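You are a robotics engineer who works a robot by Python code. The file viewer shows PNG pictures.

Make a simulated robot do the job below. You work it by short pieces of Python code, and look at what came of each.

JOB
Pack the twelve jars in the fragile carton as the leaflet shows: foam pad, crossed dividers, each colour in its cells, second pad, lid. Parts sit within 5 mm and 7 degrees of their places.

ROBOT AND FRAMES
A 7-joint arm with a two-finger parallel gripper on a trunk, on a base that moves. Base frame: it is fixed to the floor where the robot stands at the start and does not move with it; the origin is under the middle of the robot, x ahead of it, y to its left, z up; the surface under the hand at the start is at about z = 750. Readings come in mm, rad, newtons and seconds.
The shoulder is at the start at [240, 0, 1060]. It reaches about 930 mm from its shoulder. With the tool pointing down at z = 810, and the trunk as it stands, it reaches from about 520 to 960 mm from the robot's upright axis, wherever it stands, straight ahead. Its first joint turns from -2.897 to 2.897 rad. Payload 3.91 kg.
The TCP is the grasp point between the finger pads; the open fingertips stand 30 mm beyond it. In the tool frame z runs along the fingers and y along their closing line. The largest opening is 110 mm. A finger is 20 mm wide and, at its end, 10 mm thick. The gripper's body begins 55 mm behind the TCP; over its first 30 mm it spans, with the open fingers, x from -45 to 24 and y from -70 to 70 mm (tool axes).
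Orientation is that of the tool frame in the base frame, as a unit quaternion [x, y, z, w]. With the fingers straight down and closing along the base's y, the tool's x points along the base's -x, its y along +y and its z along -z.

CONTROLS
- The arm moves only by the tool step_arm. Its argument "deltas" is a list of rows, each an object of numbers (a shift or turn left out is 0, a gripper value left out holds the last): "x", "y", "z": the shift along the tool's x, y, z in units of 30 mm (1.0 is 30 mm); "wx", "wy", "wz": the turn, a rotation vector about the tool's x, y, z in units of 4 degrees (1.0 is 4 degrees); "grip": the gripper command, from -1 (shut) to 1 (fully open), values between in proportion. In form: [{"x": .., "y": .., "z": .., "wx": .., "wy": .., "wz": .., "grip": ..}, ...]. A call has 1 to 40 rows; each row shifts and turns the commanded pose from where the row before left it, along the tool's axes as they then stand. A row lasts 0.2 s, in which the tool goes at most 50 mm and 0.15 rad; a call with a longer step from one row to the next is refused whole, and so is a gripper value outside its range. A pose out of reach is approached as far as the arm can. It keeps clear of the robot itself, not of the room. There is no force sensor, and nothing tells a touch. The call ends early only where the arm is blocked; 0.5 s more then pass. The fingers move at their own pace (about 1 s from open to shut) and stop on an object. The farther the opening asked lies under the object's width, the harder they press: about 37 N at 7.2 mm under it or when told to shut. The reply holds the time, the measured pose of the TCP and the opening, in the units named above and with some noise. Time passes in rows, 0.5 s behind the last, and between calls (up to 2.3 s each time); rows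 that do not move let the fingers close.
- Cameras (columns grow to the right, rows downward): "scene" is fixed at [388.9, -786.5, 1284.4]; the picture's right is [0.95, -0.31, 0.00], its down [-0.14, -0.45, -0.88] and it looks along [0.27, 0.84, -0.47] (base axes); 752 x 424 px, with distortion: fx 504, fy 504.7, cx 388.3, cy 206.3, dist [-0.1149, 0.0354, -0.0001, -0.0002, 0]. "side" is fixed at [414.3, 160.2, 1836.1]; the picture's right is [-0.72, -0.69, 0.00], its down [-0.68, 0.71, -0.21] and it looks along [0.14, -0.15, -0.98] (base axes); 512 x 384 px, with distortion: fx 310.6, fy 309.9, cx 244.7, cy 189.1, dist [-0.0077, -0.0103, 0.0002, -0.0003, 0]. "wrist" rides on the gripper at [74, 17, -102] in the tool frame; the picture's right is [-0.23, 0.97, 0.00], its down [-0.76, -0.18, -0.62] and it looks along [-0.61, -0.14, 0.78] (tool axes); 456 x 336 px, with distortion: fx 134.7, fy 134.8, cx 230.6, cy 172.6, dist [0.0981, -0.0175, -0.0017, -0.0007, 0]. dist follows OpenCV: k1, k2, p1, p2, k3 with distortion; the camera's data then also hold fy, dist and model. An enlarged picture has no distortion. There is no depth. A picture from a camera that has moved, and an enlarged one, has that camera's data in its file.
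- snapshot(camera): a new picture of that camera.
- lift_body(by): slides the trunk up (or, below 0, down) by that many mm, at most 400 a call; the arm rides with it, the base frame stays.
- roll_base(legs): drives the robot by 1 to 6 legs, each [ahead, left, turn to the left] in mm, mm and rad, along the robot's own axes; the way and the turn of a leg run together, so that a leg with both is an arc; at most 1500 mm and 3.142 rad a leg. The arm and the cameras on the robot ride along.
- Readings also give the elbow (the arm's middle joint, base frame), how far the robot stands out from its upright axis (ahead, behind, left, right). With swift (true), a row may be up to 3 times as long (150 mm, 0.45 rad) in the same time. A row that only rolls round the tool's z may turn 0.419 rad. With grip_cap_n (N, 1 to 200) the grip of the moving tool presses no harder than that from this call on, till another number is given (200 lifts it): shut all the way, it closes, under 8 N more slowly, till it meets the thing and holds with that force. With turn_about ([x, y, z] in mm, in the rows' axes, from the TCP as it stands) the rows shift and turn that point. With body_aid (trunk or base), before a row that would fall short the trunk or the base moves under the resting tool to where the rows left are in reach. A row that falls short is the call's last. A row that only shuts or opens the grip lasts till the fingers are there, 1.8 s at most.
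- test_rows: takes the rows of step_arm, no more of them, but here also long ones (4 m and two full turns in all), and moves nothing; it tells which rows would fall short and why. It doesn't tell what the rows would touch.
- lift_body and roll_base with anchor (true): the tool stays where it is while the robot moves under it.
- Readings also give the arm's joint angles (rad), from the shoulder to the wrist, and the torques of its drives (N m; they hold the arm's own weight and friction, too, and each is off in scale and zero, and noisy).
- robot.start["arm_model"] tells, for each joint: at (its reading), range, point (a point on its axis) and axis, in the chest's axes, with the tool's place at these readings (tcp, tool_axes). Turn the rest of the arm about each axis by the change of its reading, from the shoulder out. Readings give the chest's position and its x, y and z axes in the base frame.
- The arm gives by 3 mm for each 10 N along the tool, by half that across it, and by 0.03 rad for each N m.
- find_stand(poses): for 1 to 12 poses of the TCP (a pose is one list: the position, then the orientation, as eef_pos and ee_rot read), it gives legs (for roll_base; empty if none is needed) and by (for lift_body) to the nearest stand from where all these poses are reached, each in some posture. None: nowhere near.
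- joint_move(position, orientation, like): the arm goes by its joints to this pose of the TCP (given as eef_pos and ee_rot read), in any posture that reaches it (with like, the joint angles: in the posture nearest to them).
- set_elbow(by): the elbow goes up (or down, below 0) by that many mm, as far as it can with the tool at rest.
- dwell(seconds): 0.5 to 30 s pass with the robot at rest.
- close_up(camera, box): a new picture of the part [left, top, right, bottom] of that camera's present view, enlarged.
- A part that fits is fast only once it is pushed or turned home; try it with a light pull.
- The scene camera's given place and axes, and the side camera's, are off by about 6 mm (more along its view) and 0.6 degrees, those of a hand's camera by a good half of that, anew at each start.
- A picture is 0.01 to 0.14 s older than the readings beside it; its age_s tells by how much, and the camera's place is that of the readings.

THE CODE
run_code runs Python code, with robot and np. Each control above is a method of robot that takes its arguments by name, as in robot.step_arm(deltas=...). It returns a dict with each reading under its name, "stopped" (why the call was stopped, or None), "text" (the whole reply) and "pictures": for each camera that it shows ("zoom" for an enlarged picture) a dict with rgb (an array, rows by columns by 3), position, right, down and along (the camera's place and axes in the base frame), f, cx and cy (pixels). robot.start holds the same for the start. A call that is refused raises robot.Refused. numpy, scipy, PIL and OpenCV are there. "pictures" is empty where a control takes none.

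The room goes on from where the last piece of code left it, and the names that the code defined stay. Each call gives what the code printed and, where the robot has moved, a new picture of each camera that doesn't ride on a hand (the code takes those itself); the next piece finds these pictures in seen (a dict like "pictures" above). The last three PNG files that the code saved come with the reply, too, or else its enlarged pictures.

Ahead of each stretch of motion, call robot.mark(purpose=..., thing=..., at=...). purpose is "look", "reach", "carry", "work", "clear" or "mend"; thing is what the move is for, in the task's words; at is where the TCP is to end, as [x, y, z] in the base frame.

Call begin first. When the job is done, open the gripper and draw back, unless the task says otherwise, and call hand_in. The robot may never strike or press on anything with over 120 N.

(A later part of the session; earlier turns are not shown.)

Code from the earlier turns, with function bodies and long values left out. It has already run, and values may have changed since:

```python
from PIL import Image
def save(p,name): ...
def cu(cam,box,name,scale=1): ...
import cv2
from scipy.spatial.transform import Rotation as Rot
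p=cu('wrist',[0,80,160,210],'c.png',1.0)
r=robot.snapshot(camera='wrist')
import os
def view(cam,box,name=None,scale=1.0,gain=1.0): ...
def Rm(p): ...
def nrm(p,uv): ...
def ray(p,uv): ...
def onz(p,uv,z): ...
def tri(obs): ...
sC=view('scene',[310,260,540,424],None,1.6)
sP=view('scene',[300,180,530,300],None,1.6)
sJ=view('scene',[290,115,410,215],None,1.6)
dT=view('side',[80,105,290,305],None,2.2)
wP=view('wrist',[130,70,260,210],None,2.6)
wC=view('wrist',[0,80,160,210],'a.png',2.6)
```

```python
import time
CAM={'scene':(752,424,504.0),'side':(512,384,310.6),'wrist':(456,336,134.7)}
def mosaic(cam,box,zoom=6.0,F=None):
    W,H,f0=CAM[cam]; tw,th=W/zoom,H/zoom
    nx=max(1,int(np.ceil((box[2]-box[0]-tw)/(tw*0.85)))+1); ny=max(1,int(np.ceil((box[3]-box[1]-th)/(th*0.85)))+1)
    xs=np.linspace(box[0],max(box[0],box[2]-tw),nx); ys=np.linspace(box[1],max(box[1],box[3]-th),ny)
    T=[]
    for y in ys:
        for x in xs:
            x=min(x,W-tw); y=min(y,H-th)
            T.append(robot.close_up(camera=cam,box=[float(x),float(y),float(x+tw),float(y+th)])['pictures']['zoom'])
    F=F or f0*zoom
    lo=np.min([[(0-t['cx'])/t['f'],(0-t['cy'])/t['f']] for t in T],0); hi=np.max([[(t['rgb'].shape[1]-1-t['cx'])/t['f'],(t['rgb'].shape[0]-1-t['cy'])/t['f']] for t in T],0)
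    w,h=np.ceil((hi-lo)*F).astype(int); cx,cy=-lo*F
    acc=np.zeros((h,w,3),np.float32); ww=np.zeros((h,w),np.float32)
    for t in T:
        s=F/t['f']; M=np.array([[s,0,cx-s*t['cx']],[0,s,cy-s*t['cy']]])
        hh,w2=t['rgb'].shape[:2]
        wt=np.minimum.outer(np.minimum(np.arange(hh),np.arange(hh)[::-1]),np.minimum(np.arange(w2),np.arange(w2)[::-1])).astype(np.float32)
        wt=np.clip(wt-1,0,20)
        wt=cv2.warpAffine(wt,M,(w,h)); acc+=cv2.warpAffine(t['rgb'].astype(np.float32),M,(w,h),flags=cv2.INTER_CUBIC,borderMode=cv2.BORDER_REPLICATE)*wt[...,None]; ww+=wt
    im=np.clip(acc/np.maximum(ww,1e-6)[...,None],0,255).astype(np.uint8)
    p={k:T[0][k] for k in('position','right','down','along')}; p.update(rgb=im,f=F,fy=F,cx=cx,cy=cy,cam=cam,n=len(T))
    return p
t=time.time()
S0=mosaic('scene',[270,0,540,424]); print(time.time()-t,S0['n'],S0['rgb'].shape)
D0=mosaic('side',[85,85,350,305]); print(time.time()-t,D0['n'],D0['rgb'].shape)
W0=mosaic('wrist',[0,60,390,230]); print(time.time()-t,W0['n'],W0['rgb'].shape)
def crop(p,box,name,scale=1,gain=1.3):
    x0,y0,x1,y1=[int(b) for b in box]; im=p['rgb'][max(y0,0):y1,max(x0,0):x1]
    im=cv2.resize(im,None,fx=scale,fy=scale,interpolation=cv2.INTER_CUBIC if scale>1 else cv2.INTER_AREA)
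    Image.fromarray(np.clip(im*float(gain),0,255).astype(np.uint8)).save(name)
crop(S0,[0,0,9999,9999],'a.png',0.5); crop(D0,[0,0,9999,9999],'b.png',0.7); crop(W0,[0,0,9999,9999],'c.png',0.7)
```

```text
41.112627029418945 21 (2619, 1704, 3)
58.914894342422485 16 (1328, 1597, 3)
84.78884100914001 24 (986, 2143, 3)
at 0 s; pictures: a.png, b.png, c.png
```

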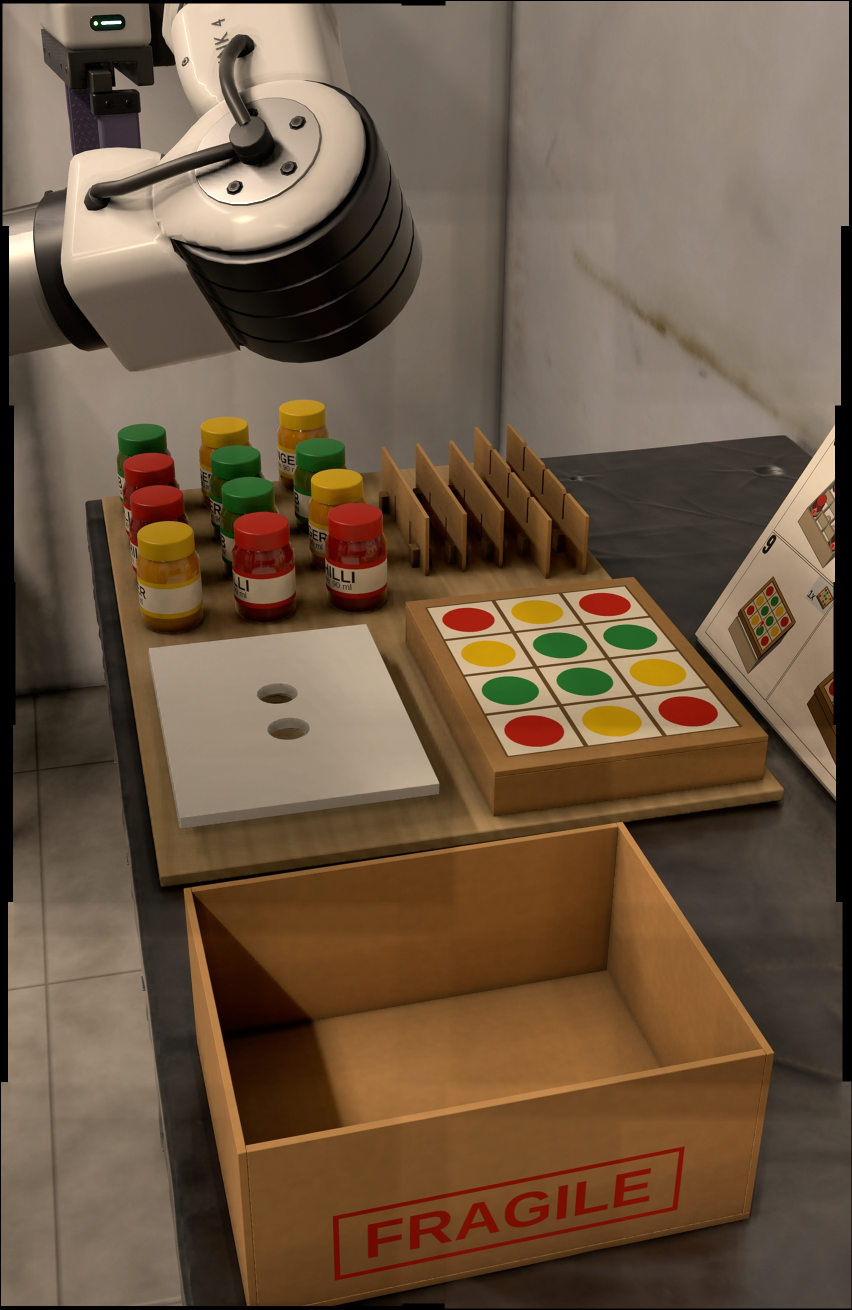

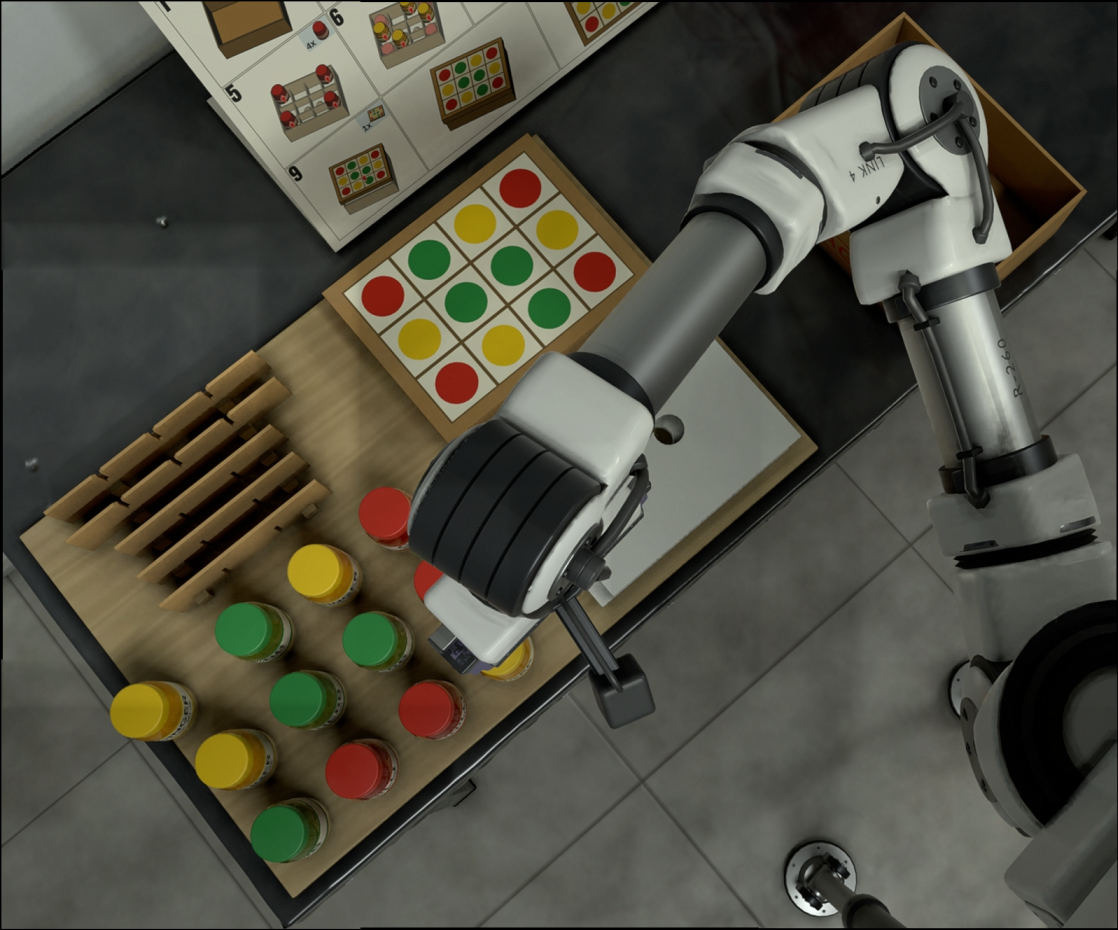

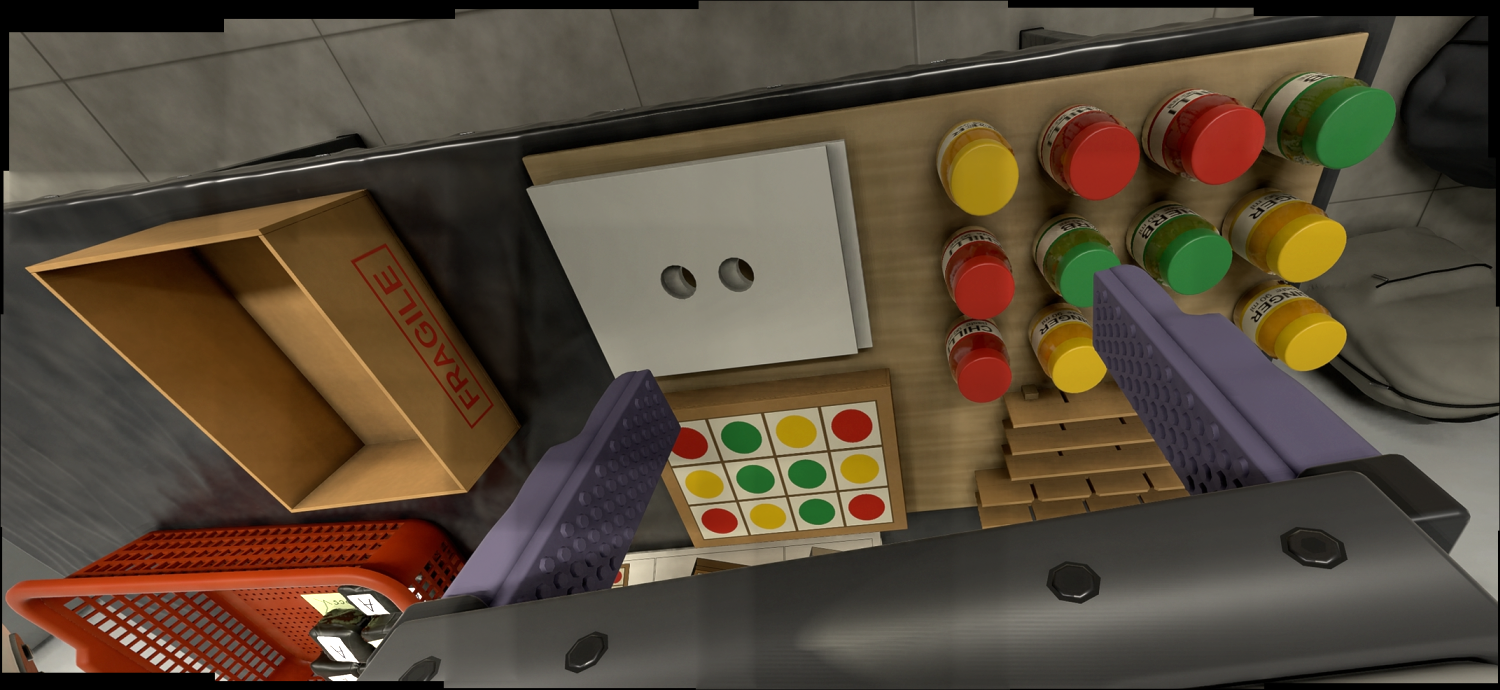

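```python
crop(W0,[600,480,1020,900],'a.png',2.4,1.8); crop(W0,[1520,340,2120,760],'b.png',2.0,1.8); crop(S0,[40,0,440,340],'c.png',2.5,2.0)
```

```text
at 0 s; pictures: a.png, b.png, c.png
```

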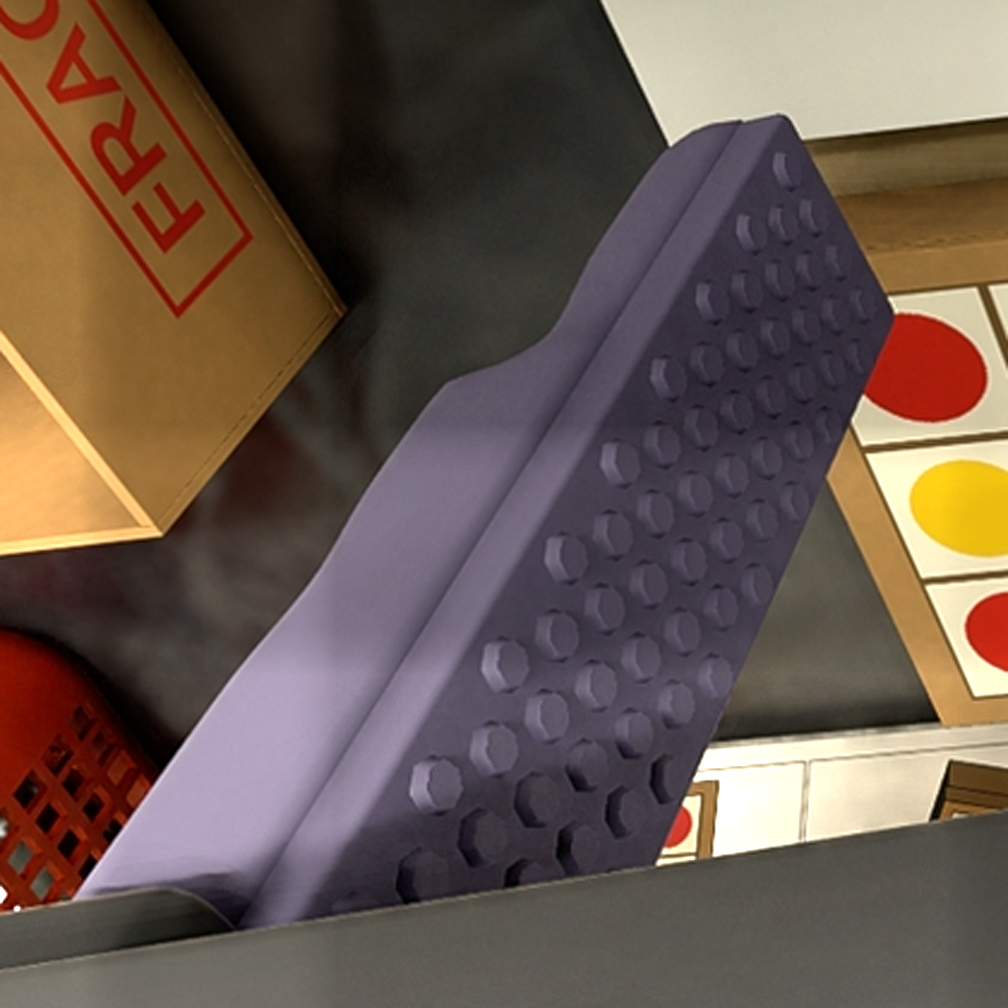

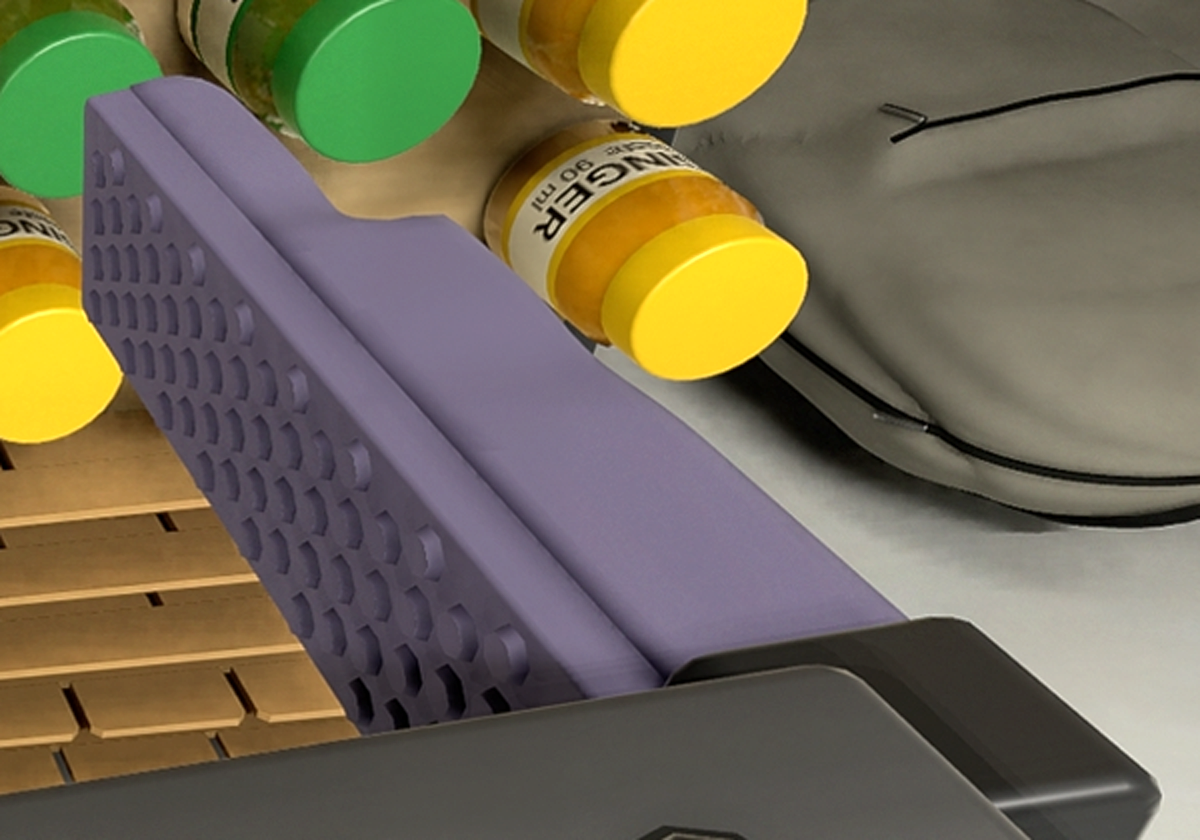

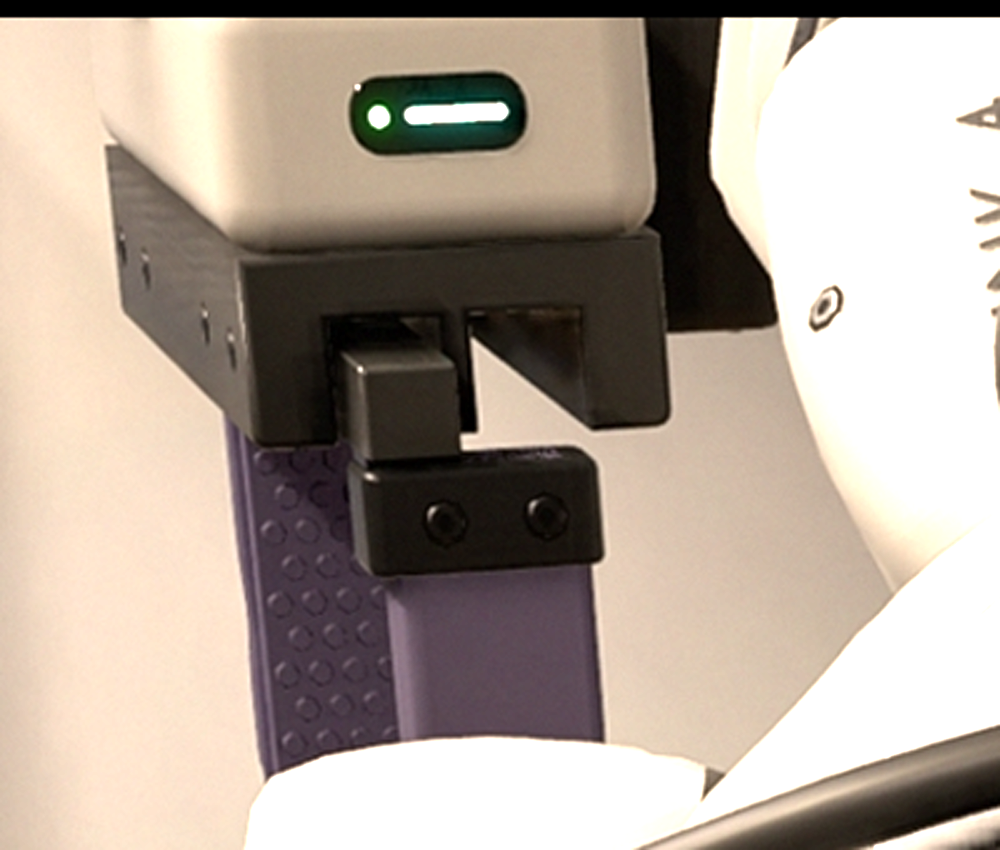

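```python
from scipy.ndimage import map_coordinates, gaussian_filter
def bil(im,pts):
    pts=np.asarray(pts,np.float32); sh=pts.shape[:-1]
    P=pts.reshape(-1,2)
    out=np.stack([map_coordinates(im[...,c],[P[:,1],P[:,0]],order=1,mode='nearest',output=np.float32) for c in range(3)],-1)
    return out.reshape(sh+(3,))
def edge_at(im,P,Nn,w,step=0.25,sig=0.8,pol=None):
    s=np.arange(-w-2,w+2.01,step); pts=P[:,None,:]+s[None,:,None]*Nn[:,None,:]
    T=np.c_[-Nn[:,1],Nn[:,0]]
    v=sum(bil(im,pts+k*T[:,None,:]) for k in(-1.5,-0.5,0.5,1.5))/4
    from scipy.ndimage import gaussian_filter1d
    g=gaussian_filter1d(v,sig/step,axis=1,order=1)/step
    G=np.linalg.norm(g,axis=2) if pol is None else np.maximum(pol*g.sum(2)/1.732,0)
    G[:,np.abs(s)>w]=0
    i=np.clip(G.argmax(1),1,len(s)-2); k=np.arange(len(P))
    a,b,c=G[k,i-1],G[k,i],G[k,i+1]; d=np.clip(0.5*(a-c)/np.minimum(a-2*b+c,-1e-6),-1,1)
    return P+(s[i]+d*step)[:,None]*Nn,b
def ell(p,c,rmax,thr=None):
    # blob with the colour at c -> ellipse of its edge
    im=p['rgb']; x,y=int(c[0]),int(c[1]); x0,y0=max(x-rmax,0),max(y-rmax,0)
    sub=cv2.GaussianBlur(im[y0:y+rmax,x0:x+rmax],(0,0),0.8).astype(float)
    col=sub[y-y0-2:y-y0+3,x-x0-2:x-x0+3].mean((0,1))
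    m=(np.linalg.norm(sub-col,axis=2)<(thr or 35)).astype(np.uint8)
    n,lab=cv2.connectedComponents(m); m=(lab==lab[y-y0,x-x0]).astype(np.uint8)
    cs,_=cv2.findContours(m,cv2.RETR_EXTERNAL,cv2.CHAIN_APPROX_NONE); cc=max(cs,key=len)[:,0,:]+[x0,y0]
    e=cv2.fitEllipse(cc.astype(np.float32))
    for it in range(2):
        (ex,ey),(a,b),an=e; t=np.linspace(0,2*np.pi,72,endpoint=False); an=np.radians(an); R2=np.array([[np.cos(an),-np.sin(an)],[np.sin(an),np.cos(an)]])
        P=np.c_[a/2*np.cos(t),b/2*np.sin(t)]@R2.T+[ex,ey]; Nn=np.c_[b*np.cos(t),a*np.sin(t)]@R2.T; Nn/=np.linalg.norm(Nn,axis=1)[:,None]
        Q,g=edge_at(im,P,Nn,2.5); e=cv2.fitEllipse(Q.astype(np.float32))
    return Q,e
# dots: index (i along +x 0..2, j along +y 0..3)
dS={(0,3):(468,619),(1,3):(537,611),(2,3):(604,604),(0,2):(488,653),(1,2):(559,645),(2,2):(630,637),(0,1):(510,690),(1,1):(584,681),(2,1):(658,672),(0,0):(534,731),(1,0):(611,721),(2,0):(688,711)}
dD={(2,0):(520,188),(2,1):(475,224),(2,2):(429,260),(2,3):(382,296),(1,0):(557,229),(1,1):(511,265),(1,2):(465,302),(1,3):(419,339),(0,0):(594,271),(0,1):(549,308),(0,2):(503,345),(0,3):(456,382)}
dW={(0,1):(741,437),(0,2):(796,431),(0,3):(851,425),(1,0):(704,484),(1,1):(755,479),(1,2):(807,473),(1,3):(859,468),(2,0):(719,521),(2,1):(767,516),(2,2):(816,511),(2,3):(866,507)}
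DOT={}
for nm,p,d,s in(('S',S0,dS,0.5),('D',D0,dD,0.7),('W',W0,dW,0.7)):
    for k,c in d.items():
        Q,e=ell(p,np.array(c)/s,75 if nm=='S' else 45); DOT[nm,k]=Q
    print(nm,e)
crop(W0,[880,510,1000,630],'a.png',8,2.0); crop(W0,[1540,370,1660,520],'b.png',7,2.0)
```

```text
S ((1375.7706298828125, 1422.3592529296875), (59.10089874267578, 118.91226196289062), 96.28286743164062)
D ((652.1152954101562, 546.7431030273438), (59.38572692871094, 62.31357955932617), 67.2348403930664)
W ((1237.5755615234375, 724.0651245117188), (37.46724319458008, 51.92802047729492), 90.14244079589844)
at 0 s; pictures: a.png, b.png
```

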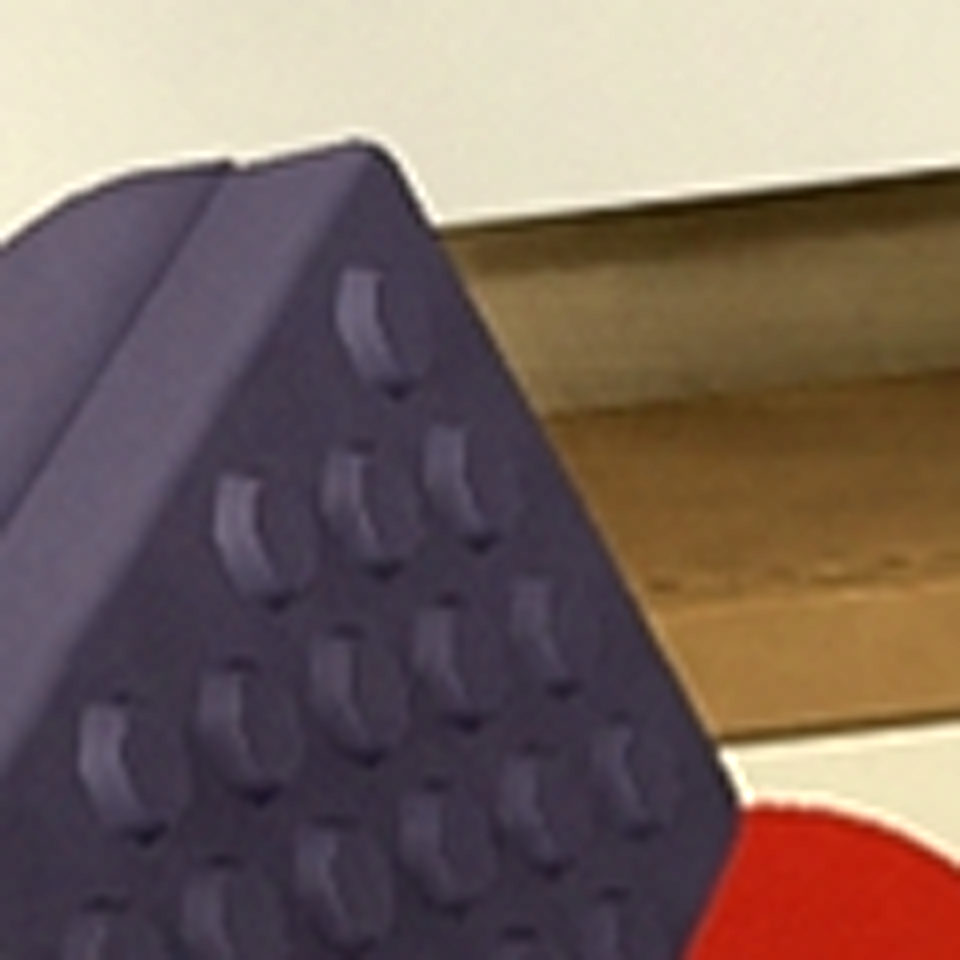

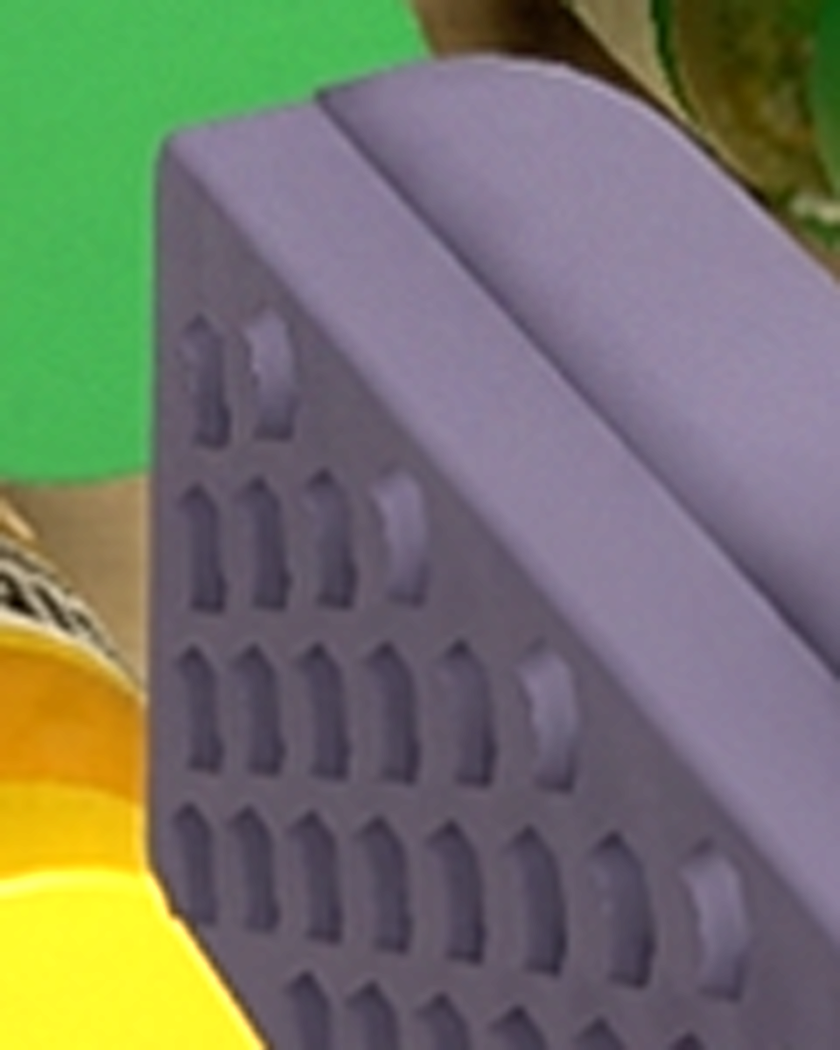

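```python
class Track(dict):
    def __getitem__(s,k): s.used.add(k); return dict.__getitem__(s,k)
P={}; PRI={}; FAC={}
def par(k,v,sig=None,mean=None):
    P[k]=np.array(v,float); PRI[k]=(np.array(v if mean is None else mean,float),np.ones(len(v))*(1e3 if sig is None else np.array(sig,float)))
def solve(keys=None,iters=8,facs=None,verbose=False):
    fs=list((facs or FAC).values()); dep=[]
    for f in fs:
        T=Track(P); T.used=set(); f['fn'](T); dep.append([k for k in T.used if keys is None or k in keys])
    fs,dep=zip(*[(f,d) for f,d in zip(fs,dep) if d])
    ks=sorted({k for d in dep for k in d}); off={}; n=0
    for k in ks: off[k]=n; n+=len(P[k])
    for it in range(iters):
        H=np.zeros((n,n)); g=np.zeros(n); cost=0
        for k in ks:
            m,s=PRI[k]; i=np.arange(off[k],off[k]+len(m)); H[i,i]+=1/s**2; g[i]+=(P[k]-m)/s**2
        for f,d in zip(fs,dep):
            r=f['fn'](P); idx=[];J=[]
            for k in d:
                for j in range(len(P[k])):
                    v=P[k][j]; P[k][j]=v+1e-4; J.append((f['fn'](P)-r)/1e-4); P[k][j]=v; idx.append(off[k]+j)
            J=np.array(J).T; c=f.get('c',2.0); w=f.get('w',1.0)/(1+(r/c)**2) if c else np.ones(len(r))*f.get('w',1.0)
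            H[np.ix_(idx,idx)]+=J.T@(J*w[:,None]); g[idx]+=J.T@(w*r); cost+=(w*r*r).sum()
        dx=-np.linalg.solve(H,g)
        for k in ks: P[k]+=dx[off[k]:off[k]+len(P[k])]
        if verbose: print(it,cost,np.abs(dx).max())
        if np.abs(dx).max()<2e-3: break
    C=np.sqrt(np.diag(np.linalg.inv(H))); return {k:C[off[k]:off[k]+len(P[k])] for k in ks}
def rv(d): return cv2.Rodrigues(np.radians(np.asarray(d,float)))[0]
par('scene',[0]*6,[5,5,8,.5,.5,.5]); par('side',[0]*6,[5,5,8,.5,.5,.5]); par('wrist',[0]*6,[3,3,4,.3,.3,.3])
HE_R=np.diag([-1,1,-1.]).T@Rm(W0); HE_R=Rot.from_quat(robot.start['ee_rot']).as_matrix().T@Rm(W0); HE_p=np.array([74,17,-102.])
print(HE_R.T, Rot.from_quat(robot.start['ee_rot']).as_matrix().T@(W0['position']-np.array(robot.start['eef_pos'])))
def toolpose(Q,p):
    # tool pose of a wrist view
    if 'Rt' not in p: p['Rt']=Rm(p)@HE_R.T; p['pt']=np.array(p['position'])-p['Rt']@HE_p
    R,t=p['Rt'],p['pt']
    if p.get('id'): e=Q[p['id']]; R=rv(e[3:])@R; t=t+e[:3]
    return R,t
def campose(Q,p):
    e=Q[p['cam']]
    if p['cam']=='wrist':
        Rt,t=toolpose(Q,p); R=Rt@HE_R; o=t+Rt@HE_p
    else:
        if 'R0' not in p: p['R0']=Rm(p)
        R=p['R0']; o=np.array(p['position'],float)
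    return R@rv(e[3:]),o+R@e[:3]
def proj(Q,p,X):
    R,o=campose(Q,p); Y=(np.asarray(X,float).reshape(-1,3)-o)@R
    return np.c_[Y[:,0]/Y[:,2]*p['f']+p['cx'],Y[:,1]/Y[:,2]*p['fy']+p['cy']]
def ray(p,uv):
    R,o=campose(P,p); d=R@np.r_[nrm(p,uv)[0],1]; return o,d/np.linalg.norm(d)
def loc(o,pts):
    a=np.radians(o[3]); pts=np.asarray(pts,float).reshape(-1,3)
    return np.c_[o[0]+np.cos(a)*pts[:,0]-np.sin(a)*pts[:,1],o[1]+np.sin(a)*pts[:,0]+np.cos(a)*pts[:,1],o[2]+pts[:,2]]
def ptfac(name,p,fn,uv,sig=1.0,c=3.0):
    uv=np.array(uv,float).reshape(-1,2); FAC[name]=dict(fn=lambda Q:((proj(Q,p,fn(Q))-uv)/sig).ravel(),c=c)
W0['id']='v0'; par('v0',[0]*6,[.4,.4,.4,.08,.08,.08])
# objects: pose [x,y,ztop,yaw deg], sizes
par('lid',[774,5,797,-5.5]); par('lidS',[170,225,35,47,47,17.5])
par('box',[573,-311,851,-5]); par('boxS',[216,164,100,3])
par('pad',[579,10,795.6,-5.8]); par('padS',[151,202,8,44,13.5])
par('tray',[480,-88,762,-5.5]); par('trayS',[390,560,12])
def corner(o,s,sx,sy,dz=0): return lambda Q:loc(Q[o],[sx*Q[s][0]/2,sy*Q[s][1]/2,-dz*Q[s][2]])
def cv(p_from,uv,p_to):
    n=nrm(p_from,uv)[0]; return [n[0]*p_to['f']+p_to['cx'],n[1]*p_to['fy']+p_to['cy']]
init=[('box',-1,1,(sC,(202,120)),(wC,(474,239))),('box',1,1,(sC,(779,33)),(wC,(821,679))),('box',1,-1,(sC,(978,336)),(wC,(530,713))),('box',-1,-1,(sC,(274,469)),(wC,(83,303))),
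('pad',-1,-1,(sP,(126,474)),(wP,(279,222))),('pad',-1,1,(sP,(73,181)),(wP,(739,155))),('pad',1,1,(sP,(448,139)),(wP,(788,476))),
('lid',-1,1,(sP,(516,100)),(wP,(839,531))),('lid',1,1,(sP,(909,58)),(wP,(865,745))),('lid',1,-1,(sP,(1142,332)),(wP,(538,773)))]
for o,sx,sy,a,b in init:
    ptfac(('i',o,sx,sy,'S'),S0,corner(o,o+'S',sx,sy),cv(*a,S0),3); ptfac(('i',o,sx,sy,'W'),W0,corner(o,o+'S',sx,sy),cv(*b,W0),1.5)
ptfac(('i','boxD1'),D0,corner('box','boxS',1,-1),np.array([904,13])/.7,2); ptfac(('i','boxD2'),D0,corner('box','boxS',-1,-1),np.array([1087,191])/.7,2)
ptfac(('i','boxb'),S0,corner('box','boxS',1,-1,1),cv(sC,(945,550),S0),3); ptfac(('i','boxb2'),W0,corner('box','boxS',1,1,1),cv(wC,(913,569),W0),2)
def trayc(sx,sy,dz=0): return lambda Q:loc(Q['tray'],[sx*Q['trayS'][0],sy*Q['trayS'][1],-dz*Q['trayS'][2]])
for k,p,uv,s in[((0,0),S0,(160,878),.5),((1,0),S0,(783,787),.5),((0,1),S0,(103,500),.5),((0,0),D0,(818,447),.7),((0,1),D0,(294,898),.7),((1,1),D0,(20,538),.7),((0,0),W0,(523,157),.7),((0,1),W0,(1368,33),.7)]:
    ptfac(('i','tray',k,p['cam']),p,trayc(*k),np.array(uv)/s,3)
VW={'S':S0,'D':D0,'W':W0}
for (nm,k),Qp in DOT.items():
    e=cv2.fitEllipse(Qp.astype(np.float32))
    ptfac(('i','dot',nm,k),VW[nm],lambda Q,k=k:loc(Q['lid'],[(k[0]-1)*Q['lidS'][3],(k[1]-1.5)*Q['lidS'][4],0]),e[0],1.0)
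par('fing',[55.6,10,30],[.3,.2,.3])
def fpts(Q):
    R,t=toolpose(Q,W0); y,x,z=Q['fing']; return np.array([[x,-y,z],[-x,-y,z],[x,y,z],[-x,y,z]])@R.T+t
ptfac('fing0',W0,fpts,np.array([(927.2,526.9),(973.5,611.5),(1563.1,388.6),(1560.9,493.1)])-.43,1.2)
C=solve(iters=20)
def show(*ks):
    for k in ks or P: print(k,P[k].round(2),'+-',C[k].round(2) if k in C else '')
show()
print({k:np.abs(f['fn'](P)).max().round(1) for k,f in FAC.items() if np.abs(f['fn'](P)).max()>1})
```

```text
[[-0.2241  0.9746 -0.    ]
 [-0.7645 -0.1758 -0.6201]
 [-0.6044 -0.1389  0.7845]] [  74.0343   18.5518 -101.5482]
scene [-4.9   3.39  4.28 -0.39 -0.05  0.82] +- [2.58 2.81 5.69 0.09 0.13 0.11]
side [ 1.02  0.02 -5.23  0.26  0.25  0.17] +- [3.76 3.94 4.3  0.21 0.2  0.15]
wrist [ 0.32  1.78  6.42 -0.13  0.06  0.17] +- [0.45 0.47 0.8  0.15 0.15 0.09]
v0 [ 0.04 -0.01  0.01 -0.02 -0.    0.03] +- [0.4  0.4  0.4  0.08 0.08 0.08]
lid [773.66   1.11 791.11  -5.92] +- [2.37 1.45 2.92 0.15]
lidS [169.86 224.87  35.    49.84  49.89  17.5 ] +- [   1.51    1.78 1000.      0.35    0.33 1000.  ]
box [ 572.31 -310.81  844.6    -4.96] +- [1.5  3.14 2.59 0.18]
boxS [215.97 163.02  93.33   3.  ] +- [   1.49    1.21    1.17 1000.  ]
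pad [578.91   9.66 788.57  -5.9 ] +- [1.35 1.29 2.97 0.22]
padS [150.77 202.69   8.    44.    13.5 ] +- [   1.33    1.59 1000.   1000.   1000.  ]
tray [478.9  -92.44 757.8   -5.86] +- [1.24 2.   3.2  0.16]
trayS [377.83 556.38  12.  ] +- [   2.74    3.82 1000.  ]
fing [55.77  9.75 29.98] +- [0.28 0.11 0.3 ]
{('i', 'box', 1, 1, 'W'): np.float64(1.0), ('i', 'lid', -1, 1, 'W'): np.float64(1.1), ('i', 'lid', 1, -1, 'W'): np.float64(1.2), ('i', 'boxD1'): np.float64(1.1), ('i', 'tray', (1, 0), 'scene'): np.float64(1.3), 'fing0': np.float64(1.1)}
at 0 s; pictures: none, as the robot has not moved
```

```python
EDG={}
def seg(fnA,a=0.08,b=0.92,n=14):
    s=np.linspace(a,b,n)[:,None]
    def f(Q):
        A,B=fnA(Q); return np.vstack([A+(B-A)*s,A+(B-A)*(s+0.002)])
    return f
def oseg(o,fn,a=.08,b=.92,n=14): return seg(lambda Q:loc(Q[o],fn(Q)),a,b,n)
def circ(fn,t0=0,t1=360,n=24):
    t=np.radians(np.linspace(t0,t1,n,endpoint=False)); t=np.r_[t,t+0.01]; U=np.c_[np.cos(t),np.sin(t),0*t]
    def f(Q):
        c,r=fn(Q); return np.asarray(c).reshape(1,3)+r*U
    return f
def edge(name,p,f,w=3,sig=0.6,gmin=1.5,pol=None): EDG[name]=dict(p=p,f=f,w=w,sig=sig,gmin=gmin,pol=pol); assoc(name)
def assoc(name,w=None):
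    e=EDG[name]; p,f=e['p'],e['f']; U=proj(P,p,f(P)); n=len(U)//2; T=U[n:]-U[:n]; U=U[:n]
    Nn=np.c_[T[:,1],-T[:,0]]; Nn/=np.linalg.norm(Nn,axis=1)[:,None]
    Qp,g=edge_at(p['rgb'],U,Nn,w or e['w'],pol=e['pol']); h,wd=p['rgb'].shape[:2]
    ok=(g>e['gmin'])&(U[:,0]>5)&(U[:,1]>5)&(U[:,0]<wd-5)&(U[:,1]<h-5); e['Q']=Qp[ok]
    if ok.sum()==0: FAC.pop(name,None); return
    FAC[name]=dict(fn=lambda Q:((proj(Q,p,f(Q)[:n][ok])-Qp[ok])*Nn[ok]).sum(1)/e['sig'],c=1.5,w=min(1,6/ok.sum()))
def refit(keys=None,names=None,ws=(3,2)):
    global C
    for w in ws:
        for k in (names or list(EDG)): assoc(k,w)
        C.update(solve(keys,iters=6))
def draw(p,name,box=None,scale=1,gain=1.4,segs=(),pts=(),edges=True):
    h,w=p['rgb'].shape[:2]; x0,y0,x1,y1=[int(b) for b in (box if box is not None else [0,0,w,h])]; x0=max(x0,0);y0=max(y0,0)
    im=cv2.resize(p['rgb'][y0:y1,x0:x1],None,fx=scale,fy=scale,interpolation=cv2.INTER_CUBIC if scale>=1 else cv2.INTER_AREA)
    im=np.clip(im*float(gain),0,255).astype(np.uint8)
    tf=lambda U:(((U-[x0,y0]+.5)*scale-.5)*16).clip(-1e6,1e6).astype(int)
    if edges:
        for k,e in EDG.items():
            if e['p'] is p:
                U=proj(P,p,e['f'](P)); U=U[:len(U)//2]
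                for u in tf(U): cv2.circle(im,tuple(map(int,u)),20,(0,255,255),-1,cv2.LINE_AA,4)
                for u in tf(e['Q']): cv2.circle(im,tuple(map(int,u)),14,(255,0,255),-1,cv2.LINE_AA,4)
    for S in segs:
        cv2.polylines(im,[tf(proj(P,p,S)).astype(np.int32)],False,(0,255,255),1,cv2.LINE_AA,4)
    for X in pts:
        for u in tf(proj(P,p,X)): cv2.circle(im,tuple(map(int,u)),40,(255,0,0),1,cv2.LINE_AA,4)
    Image.fromarray(im).save(name)
def rect(o,a,b,dz=0): return loc(o,[[-a/2,-b/2,dz],[a/2,-b/2,dz],[a/2,b/2,dz],[-a/2,b/2,dz],[-a/2,-b/2,dz]])
def ring(c,r): t=np.linspace(0,2*np.pi,49); return np.asarray(c)+r*np.c_[np.cos(t),np.sin(t),0*t]
# jars
jS={(0,0):(397,382),(1,0):(611,360),(2,0):(821,340),(0,1):(378,299),(1,1):(580,280),(2,1):(779,261),(0,2):(361,225),(1,2):(553,207),(2,2):(742,191),(0,3):(345,158),(1,3):(529,142),(2,3):(702,103)}
jD={(2,0):(384,514),(2,1):(314,571),(2,2):(242,629),(2,3):(137,711),(1,1):(369,639),(1,2):(297,699),(1,3):(222,760),(0,1):(426,709),(0,2):(353,770),(0,3):(278,834)}
jW={(0,0):(982,178),(1,0):(983,286),(2,0):(984,375),(0,1):(1100,161),(0,2):(1225,144),(0,3):(1353,127),(1,2):(1194,263),(1,3):(1312,249),(2,3):(1315,345)}
JC={(0,0):'Y',(1,0):'R',(2,0):'R',(0,1):'R',(1,1):'G',(2,1):'Y',(0,2):'R',(1,2):'G',(2,2):'G',(0,3):'G',(1,3):'Y',(2,3):'Y'}
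for k in jS:
    ob=[(S0,cv(sJ,jS[k],S0))]+([(D0,np.array(jD[k])/.7)] if k in jD else [])+([(W0,np.array(jW[k])/.7)] if k in jW else [])
    X,res=tri(ob); print(k,JC[k],X.round(1),res); par('j%d%d'%k,X[:2])
par('jarS',[833,19.5])
segs=[ring([*P['j%d%d'%k],833],19.5) for k in jS]+[rect(P['lid'],*P['lidS'][:2]),rect(P['box'],*P['boxS'][:2]),rect(P['pad'],*P['padS'][:2])]
draw(S0,'a.png',[180,780,1220,1300],1.2,segs=segs); draw(W0,'b.png',[1300,50,2050,600],1.6,segs=segs); draw(D0,'c.png',[20,450,820,1300],1.3,segs=segs)
```

```text
(0, 0) Y [546.8 208.9 831.4] [0.9, 0.9]
(1, 0) R [615.2 202.5 830.6] [2.2, 2.2]
(2, 0) R [685.5 196.7 829.3] [2.2, 0.5, 2.4]
(0, 1) R [553.9 278.  831.4] [1.2, 0.8, 1.7]
(1, 1) G [623.9 272.1 831.3] [0.3, 0.3]
(2, 1) Y [693.  265.2 831.1] [0.7, 0.7]
(0, 2) R [561.3 347.5 831.4] [1.1, 0.6, 1.7]
(1, 2) G [630.2 339.7 831.3] [1.3, 1.2, 2.1]
(2, 2) G [700.1 333.8 831.3] [0.4, 0.4]
(0, 3) G [568.6 417.4 831. ] [1.2, 0.5, 1.5]
(1, 3) Y [638.  410.7 831. ] [1.0, 0.7, 1.6]
(2, 3) Y [712.  430.3 830.9] [0.8, 0.0, 0.8]
at 0 s; pictures: a.png, b.png, c.png
```

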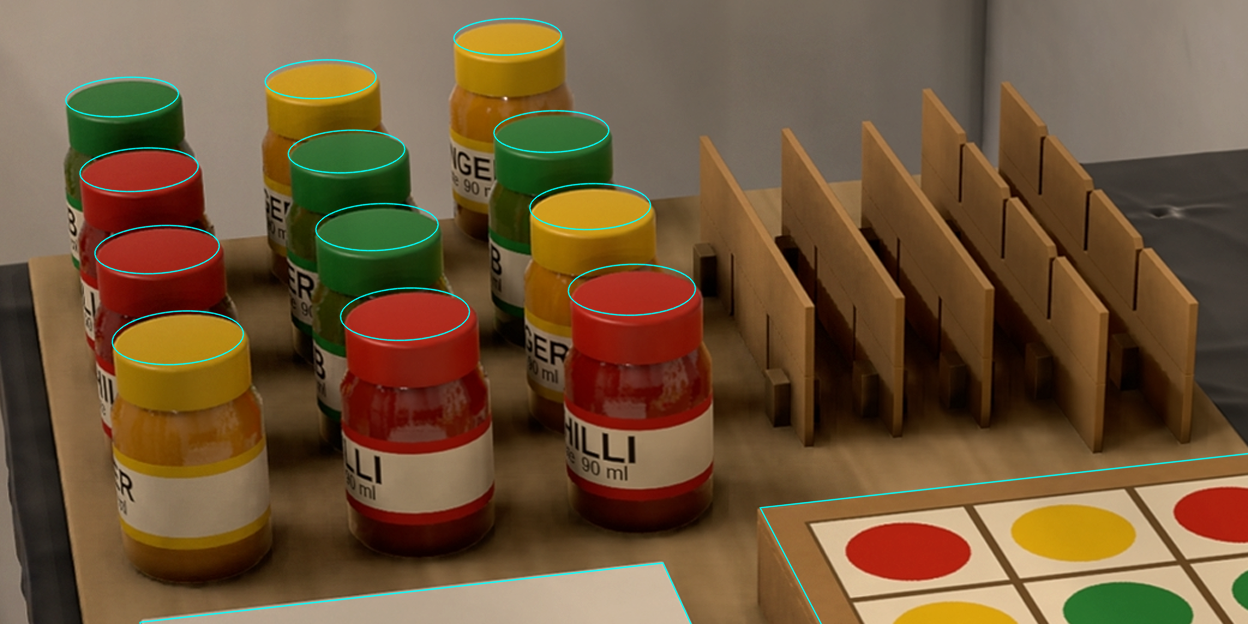

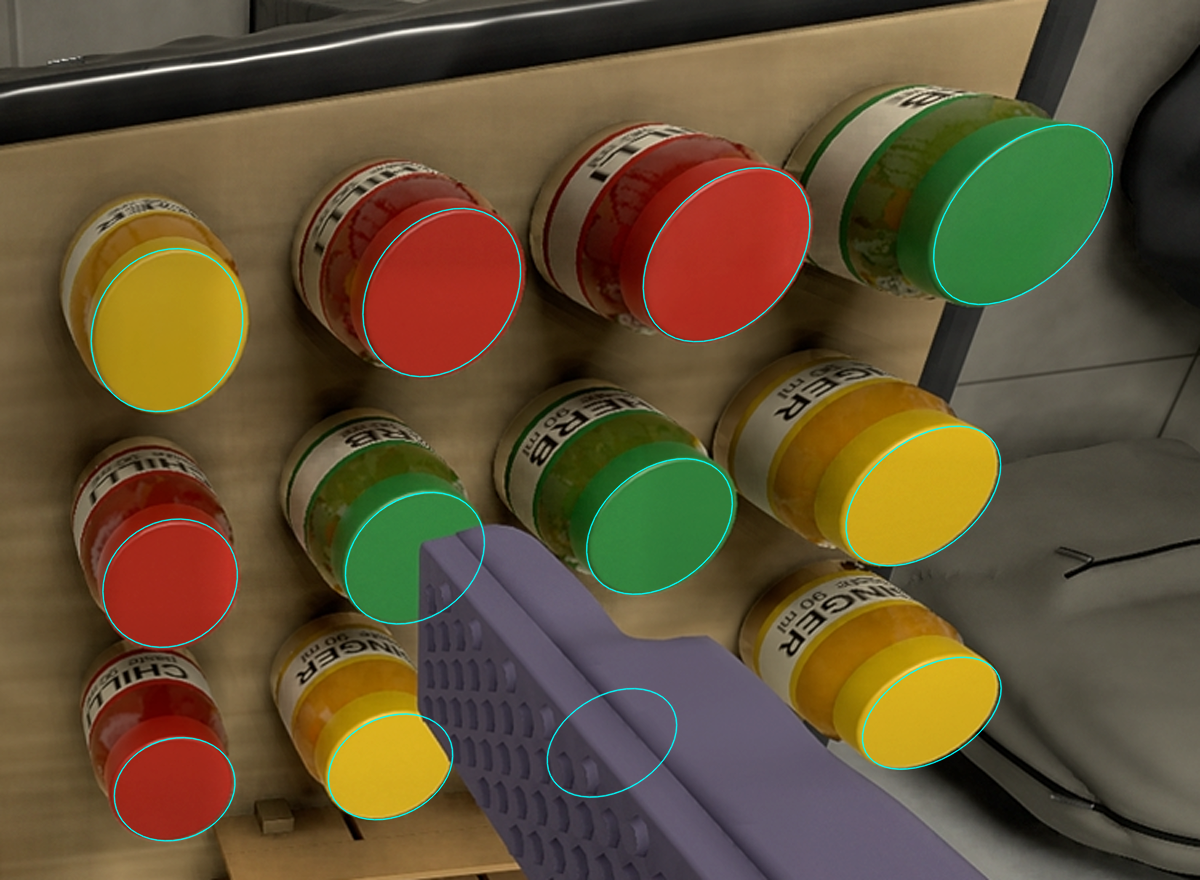

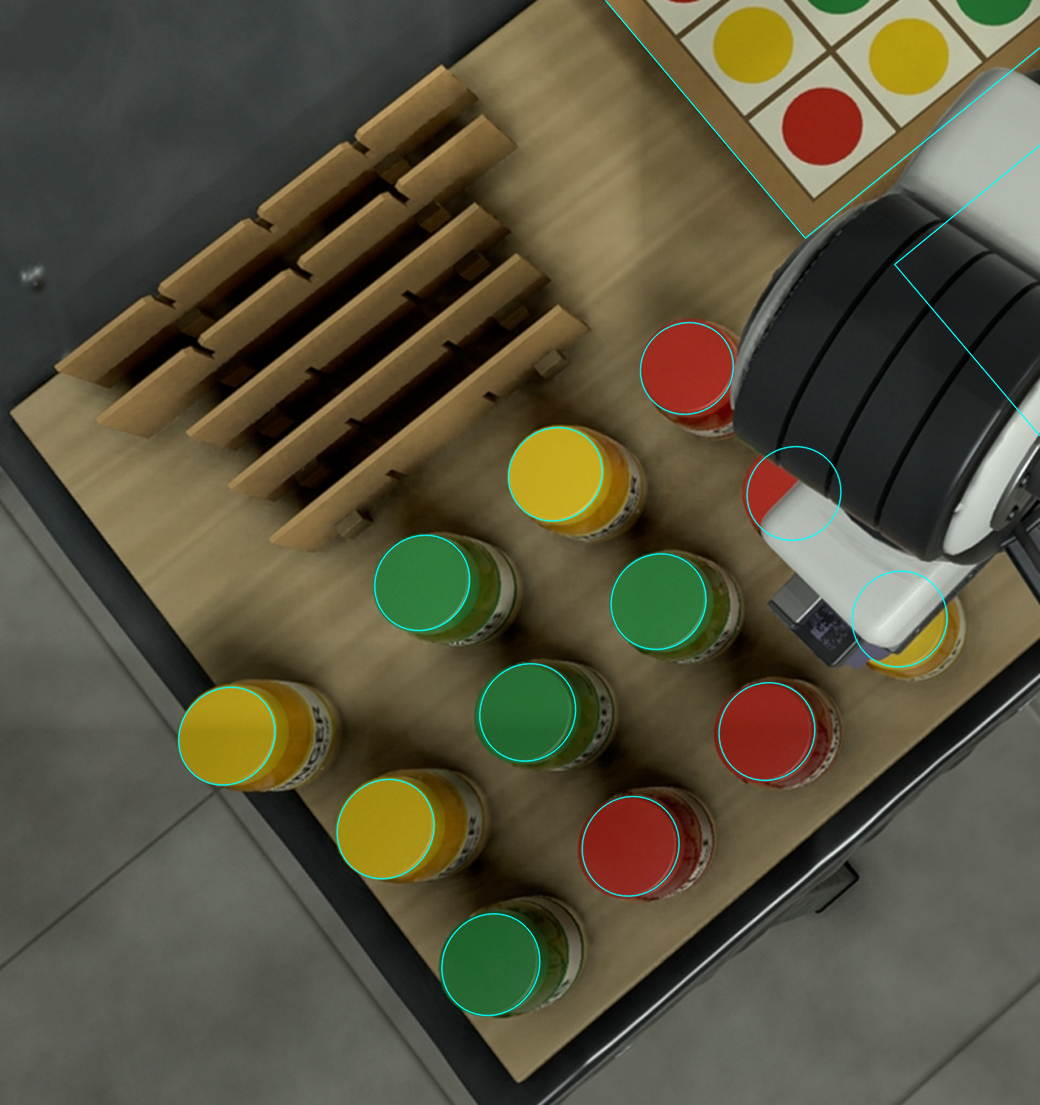

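```python
P['jarS'][:]=[831,19.8]
def faraz(p,c):
    o=campose(P,p)[1]; return np.degrees(np.arctan2(c[1]-o[1],c[0]-o[0]))
for k in jS:
    n='j%d%d'%k
    ptfac(('i',n,'S'),S0,lambda Q,n=n:np.r_[Q[n],Q['jarS'][0]],cv(sJ,jS[k],S0),6)
    if k in jD: ptfac(('i',n,'D'),D0,lambda Q,n=n:np.r_[Q[n],Q['jarS'][0]],np.array(jD[k])/.7,3)
    if k in jW: ptfac(('i',n,'W'),W0,lambda Q,n=n:np.r_[Q[n],Q['jarS'][0]],np.array(jW[k])/.7,3)
C=solve(iters=5)
for k in jS:
    n='j%d%d'%k
    for nm,p,ok in(('S',S0,True),('D',D0,k in jD),('W',W0,k in jW)):
        if ok:
            a=faraz(p,P[n]); edge((n,nm),p,circ(lambda Q,n=n:(np.r_[Q[n],Q['jarS'][0]],Q['jarS'][1]),a-85,a+92,14),w=5,sig=0.8)
for (nm,k) in DOT:
    FAC.pop(('i','dot',nm,k))
    e=cv2.fitEllipse(DOT[nm,k].astype(np.float32))
    if nm=='D': P['lidS'][5]=np.mean(e[1])/2*1060/D0['f']
for (nm,k) in DOT:
    edge(('dot',nm,k),VW[nm],circ(lambda Q,k=k:(loc(Q['lid'],[(k[0]-1)*Q['lidS'][3],(k[1]-1.5)*Q['lidS'][4],0]),Q['lidS'][5]),n=12),w=6,sig=.6)
def side(o,s,which,inset=None,dz=None,a=.08,b=.92,n=14):
    # which: '+x','-x','+y','-y'
    sg=1 if which[0]=='+' else -1
    def fn(Q):
        A,B=Q[s][0]/2,Q[s][1]/2
        if inset is not None: A=A-inset(Q);B=B-inset(Q)
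        z=0 if dz is None else -dz(Q)
        return [[sg*A,-B,z],[sg*A,B,z]] if which[1]=='x' else [[-A,sg*B,z],[A,sg*B,z]]
    return oseg(o,fn,a,b,n)
wall=lambda Q:Q['boxS'][3]
def box_edges(nm,p,outer,inner,o='box',w=2.5):
    for e in outer: edge((o,nm,e,'o'),p,side(o,'boxS',e),w=w)
    for e in inner: edge((o,nm,e,'i'),p,side(o,'boxS',e,wall),w=w)
box_edges('S',S0,['+x','-x','+y','-y'],['+x','-x','+y','-y']); box_edges('W',W0,['+x','-y'],['-x','+y'])
edge(('box','S','bot'),S0,side('box','boxS','-y',dz=lambda Q:Q['boxS'][2],a=.2),w=4)
edge(('box','W','bot'),W0,side('box','boxS','+y',dz=lambda Q:Q['boxS'][2]),w=3)
edge(('box','W','bot2'),W0,side('box','boxS','-x',dz=lambda Q:Q['boxS'][2]),w=3)
for e in['+x','+y','-y']: edge(('pad','S',e),S0,side('pad','padS',e),w=4)
edge(('pad','S','-yb'),S0,side('pad','padS','-y',dz=lambda Q:Q['padS'][2]),w=7)
edge(('pad','W','-y'),W0,side('pad','padS','-y'),w=3); edge(('pad','W','+x'),W0,side('pad','padS','+x',a=.3),w=3); edge(('pad','W','+y'),W0,side('pad','padS','+y'),w=3)
edge(('pad','D','-y'),D0,side('pad','padS','-y'),w=3); edge(('pad','D','-x'),D0,side('pad','padS','-x'),w=2)
def hole(o,sg): return circ(lambda Q:(loc(Q[o],[0,sg*Q['padS'][3]/2,0]),Q['padS'][4]),n=16)
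for sg in(-1,1):
    edge(('pad','S',sg),S0,hole('pad',sg),w=5); edge(('pad','W',sg),W0,hole('pad',sg),w=3)
for e in['+x','+y']: edge(('lid','S',e),S0,side('lid','lidS',e),w=4); edge(('lid','D',e),D0,side('lid','lidS',e),w=3)
edge(('lid','W','+x'),W0,side('lid','lidS','+x'),w=3); edge(('lid','W','+y'),W0,side('lid','lidS','+y'),w=3)
P['lidS'][2]=33
edge(('lid','S','-yb'),S0,side('lid','lidS','-y',dz=lambda Q:Q['lidS'][2]),w=8);edge(('lid','S','-xb'),S0,side('lid','lidS','-x',dz=lambda Q:Q['lidS'][2]),w=5)
C=solve(iters=6); refit(); show()
draw(S0,'a.png',[250,1130,1600,1850],0.95); draw(S0,'b.png',[330,1600,1600,2619],1.0); draw(W0,'c.png',[0,150,1350,800],1.0)
```

```text
scene [-5.84  3.68  3.86 -0.39 -0.01  0.73] +- [2.4  2.42 5.45 0.02 0.11 0.06]
side [ 1.31  0.18 -5.13  0.27  0.25  0.11] +- [1.96 1.96 4.13 0.1  0.11 0.12]
wrist [ 0.36  1.95  6.45 -0.06  0.05  0.15] +- [0.31 0.33 0.8  0.09 0.1  0.09]
v0 [ 0.05 -0.01  0.01 -0.02  0.    0.04] +- [0.4  0.4  0.4  0.08 0.08 0.08]
lid [773.48   1.18 791.12  -5.87] +- [2.12 1.25 2.71 0.12]
lidS [171.46 224.36  32.33  49.85  49.86  18.01] +- [1.1  1.43 0.24 0.32 0.32 0.12]
box [ 571.98 -310.9   844.64   -4.88] +- [1.31 3.02 2.39 0.13]
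boxS [216.47 163.6   94.36   3.42] +- [1.38 1.04 0.61 0.05]
pad [578.68   9.39 788.63  -5.9 ] +- [1.01 1.06 2.72 0.13]
padS [150.96 203.44   7.23  43.83  12.9 ] +- [0.97 1.29 0.12 0.34 0.1 ]
tray [478.71 -92.72 757.43  -5.82] +- [0.98 1.89 3.02 0.15]
trayS [378.02 556.59  12.  ] +- [   2.64    3.71 1000.  ]
fing [55.77  9.75 29.98] +- [0.28 0.11 0.3 ]
j00 [547.27 210.04] +- [0.87 0.59]
j10 [616.65 202.86] +- [1.23 0.6 ]
j20 [686.11 195.84] +- [1.62 0.64]
j01 [554.42 279.54] +- [0.95 0.92]
j11 [623.92 272.34] +- [1.31 0.91]
j21 [693.29 265.11] +- [1.69 0.91]
j02 [561.64 348.94] +- [1.05 1.31]
j12 [631.01 341.74] +- [1.39 1.28]
j22 [700.34 334.48] +- [1.78 1.27]
j03 [568.91 418.3 ] +- [1.16 1.74]
j13 [638.2  411.08] +- [1.49 1.69]
j23 [712.25 430.46] +- [1.91 1.83]
jarS [830.34  20.01] +- [2.48 0.14]
at 0 s; pictures: a.png, b.png, c.png
```

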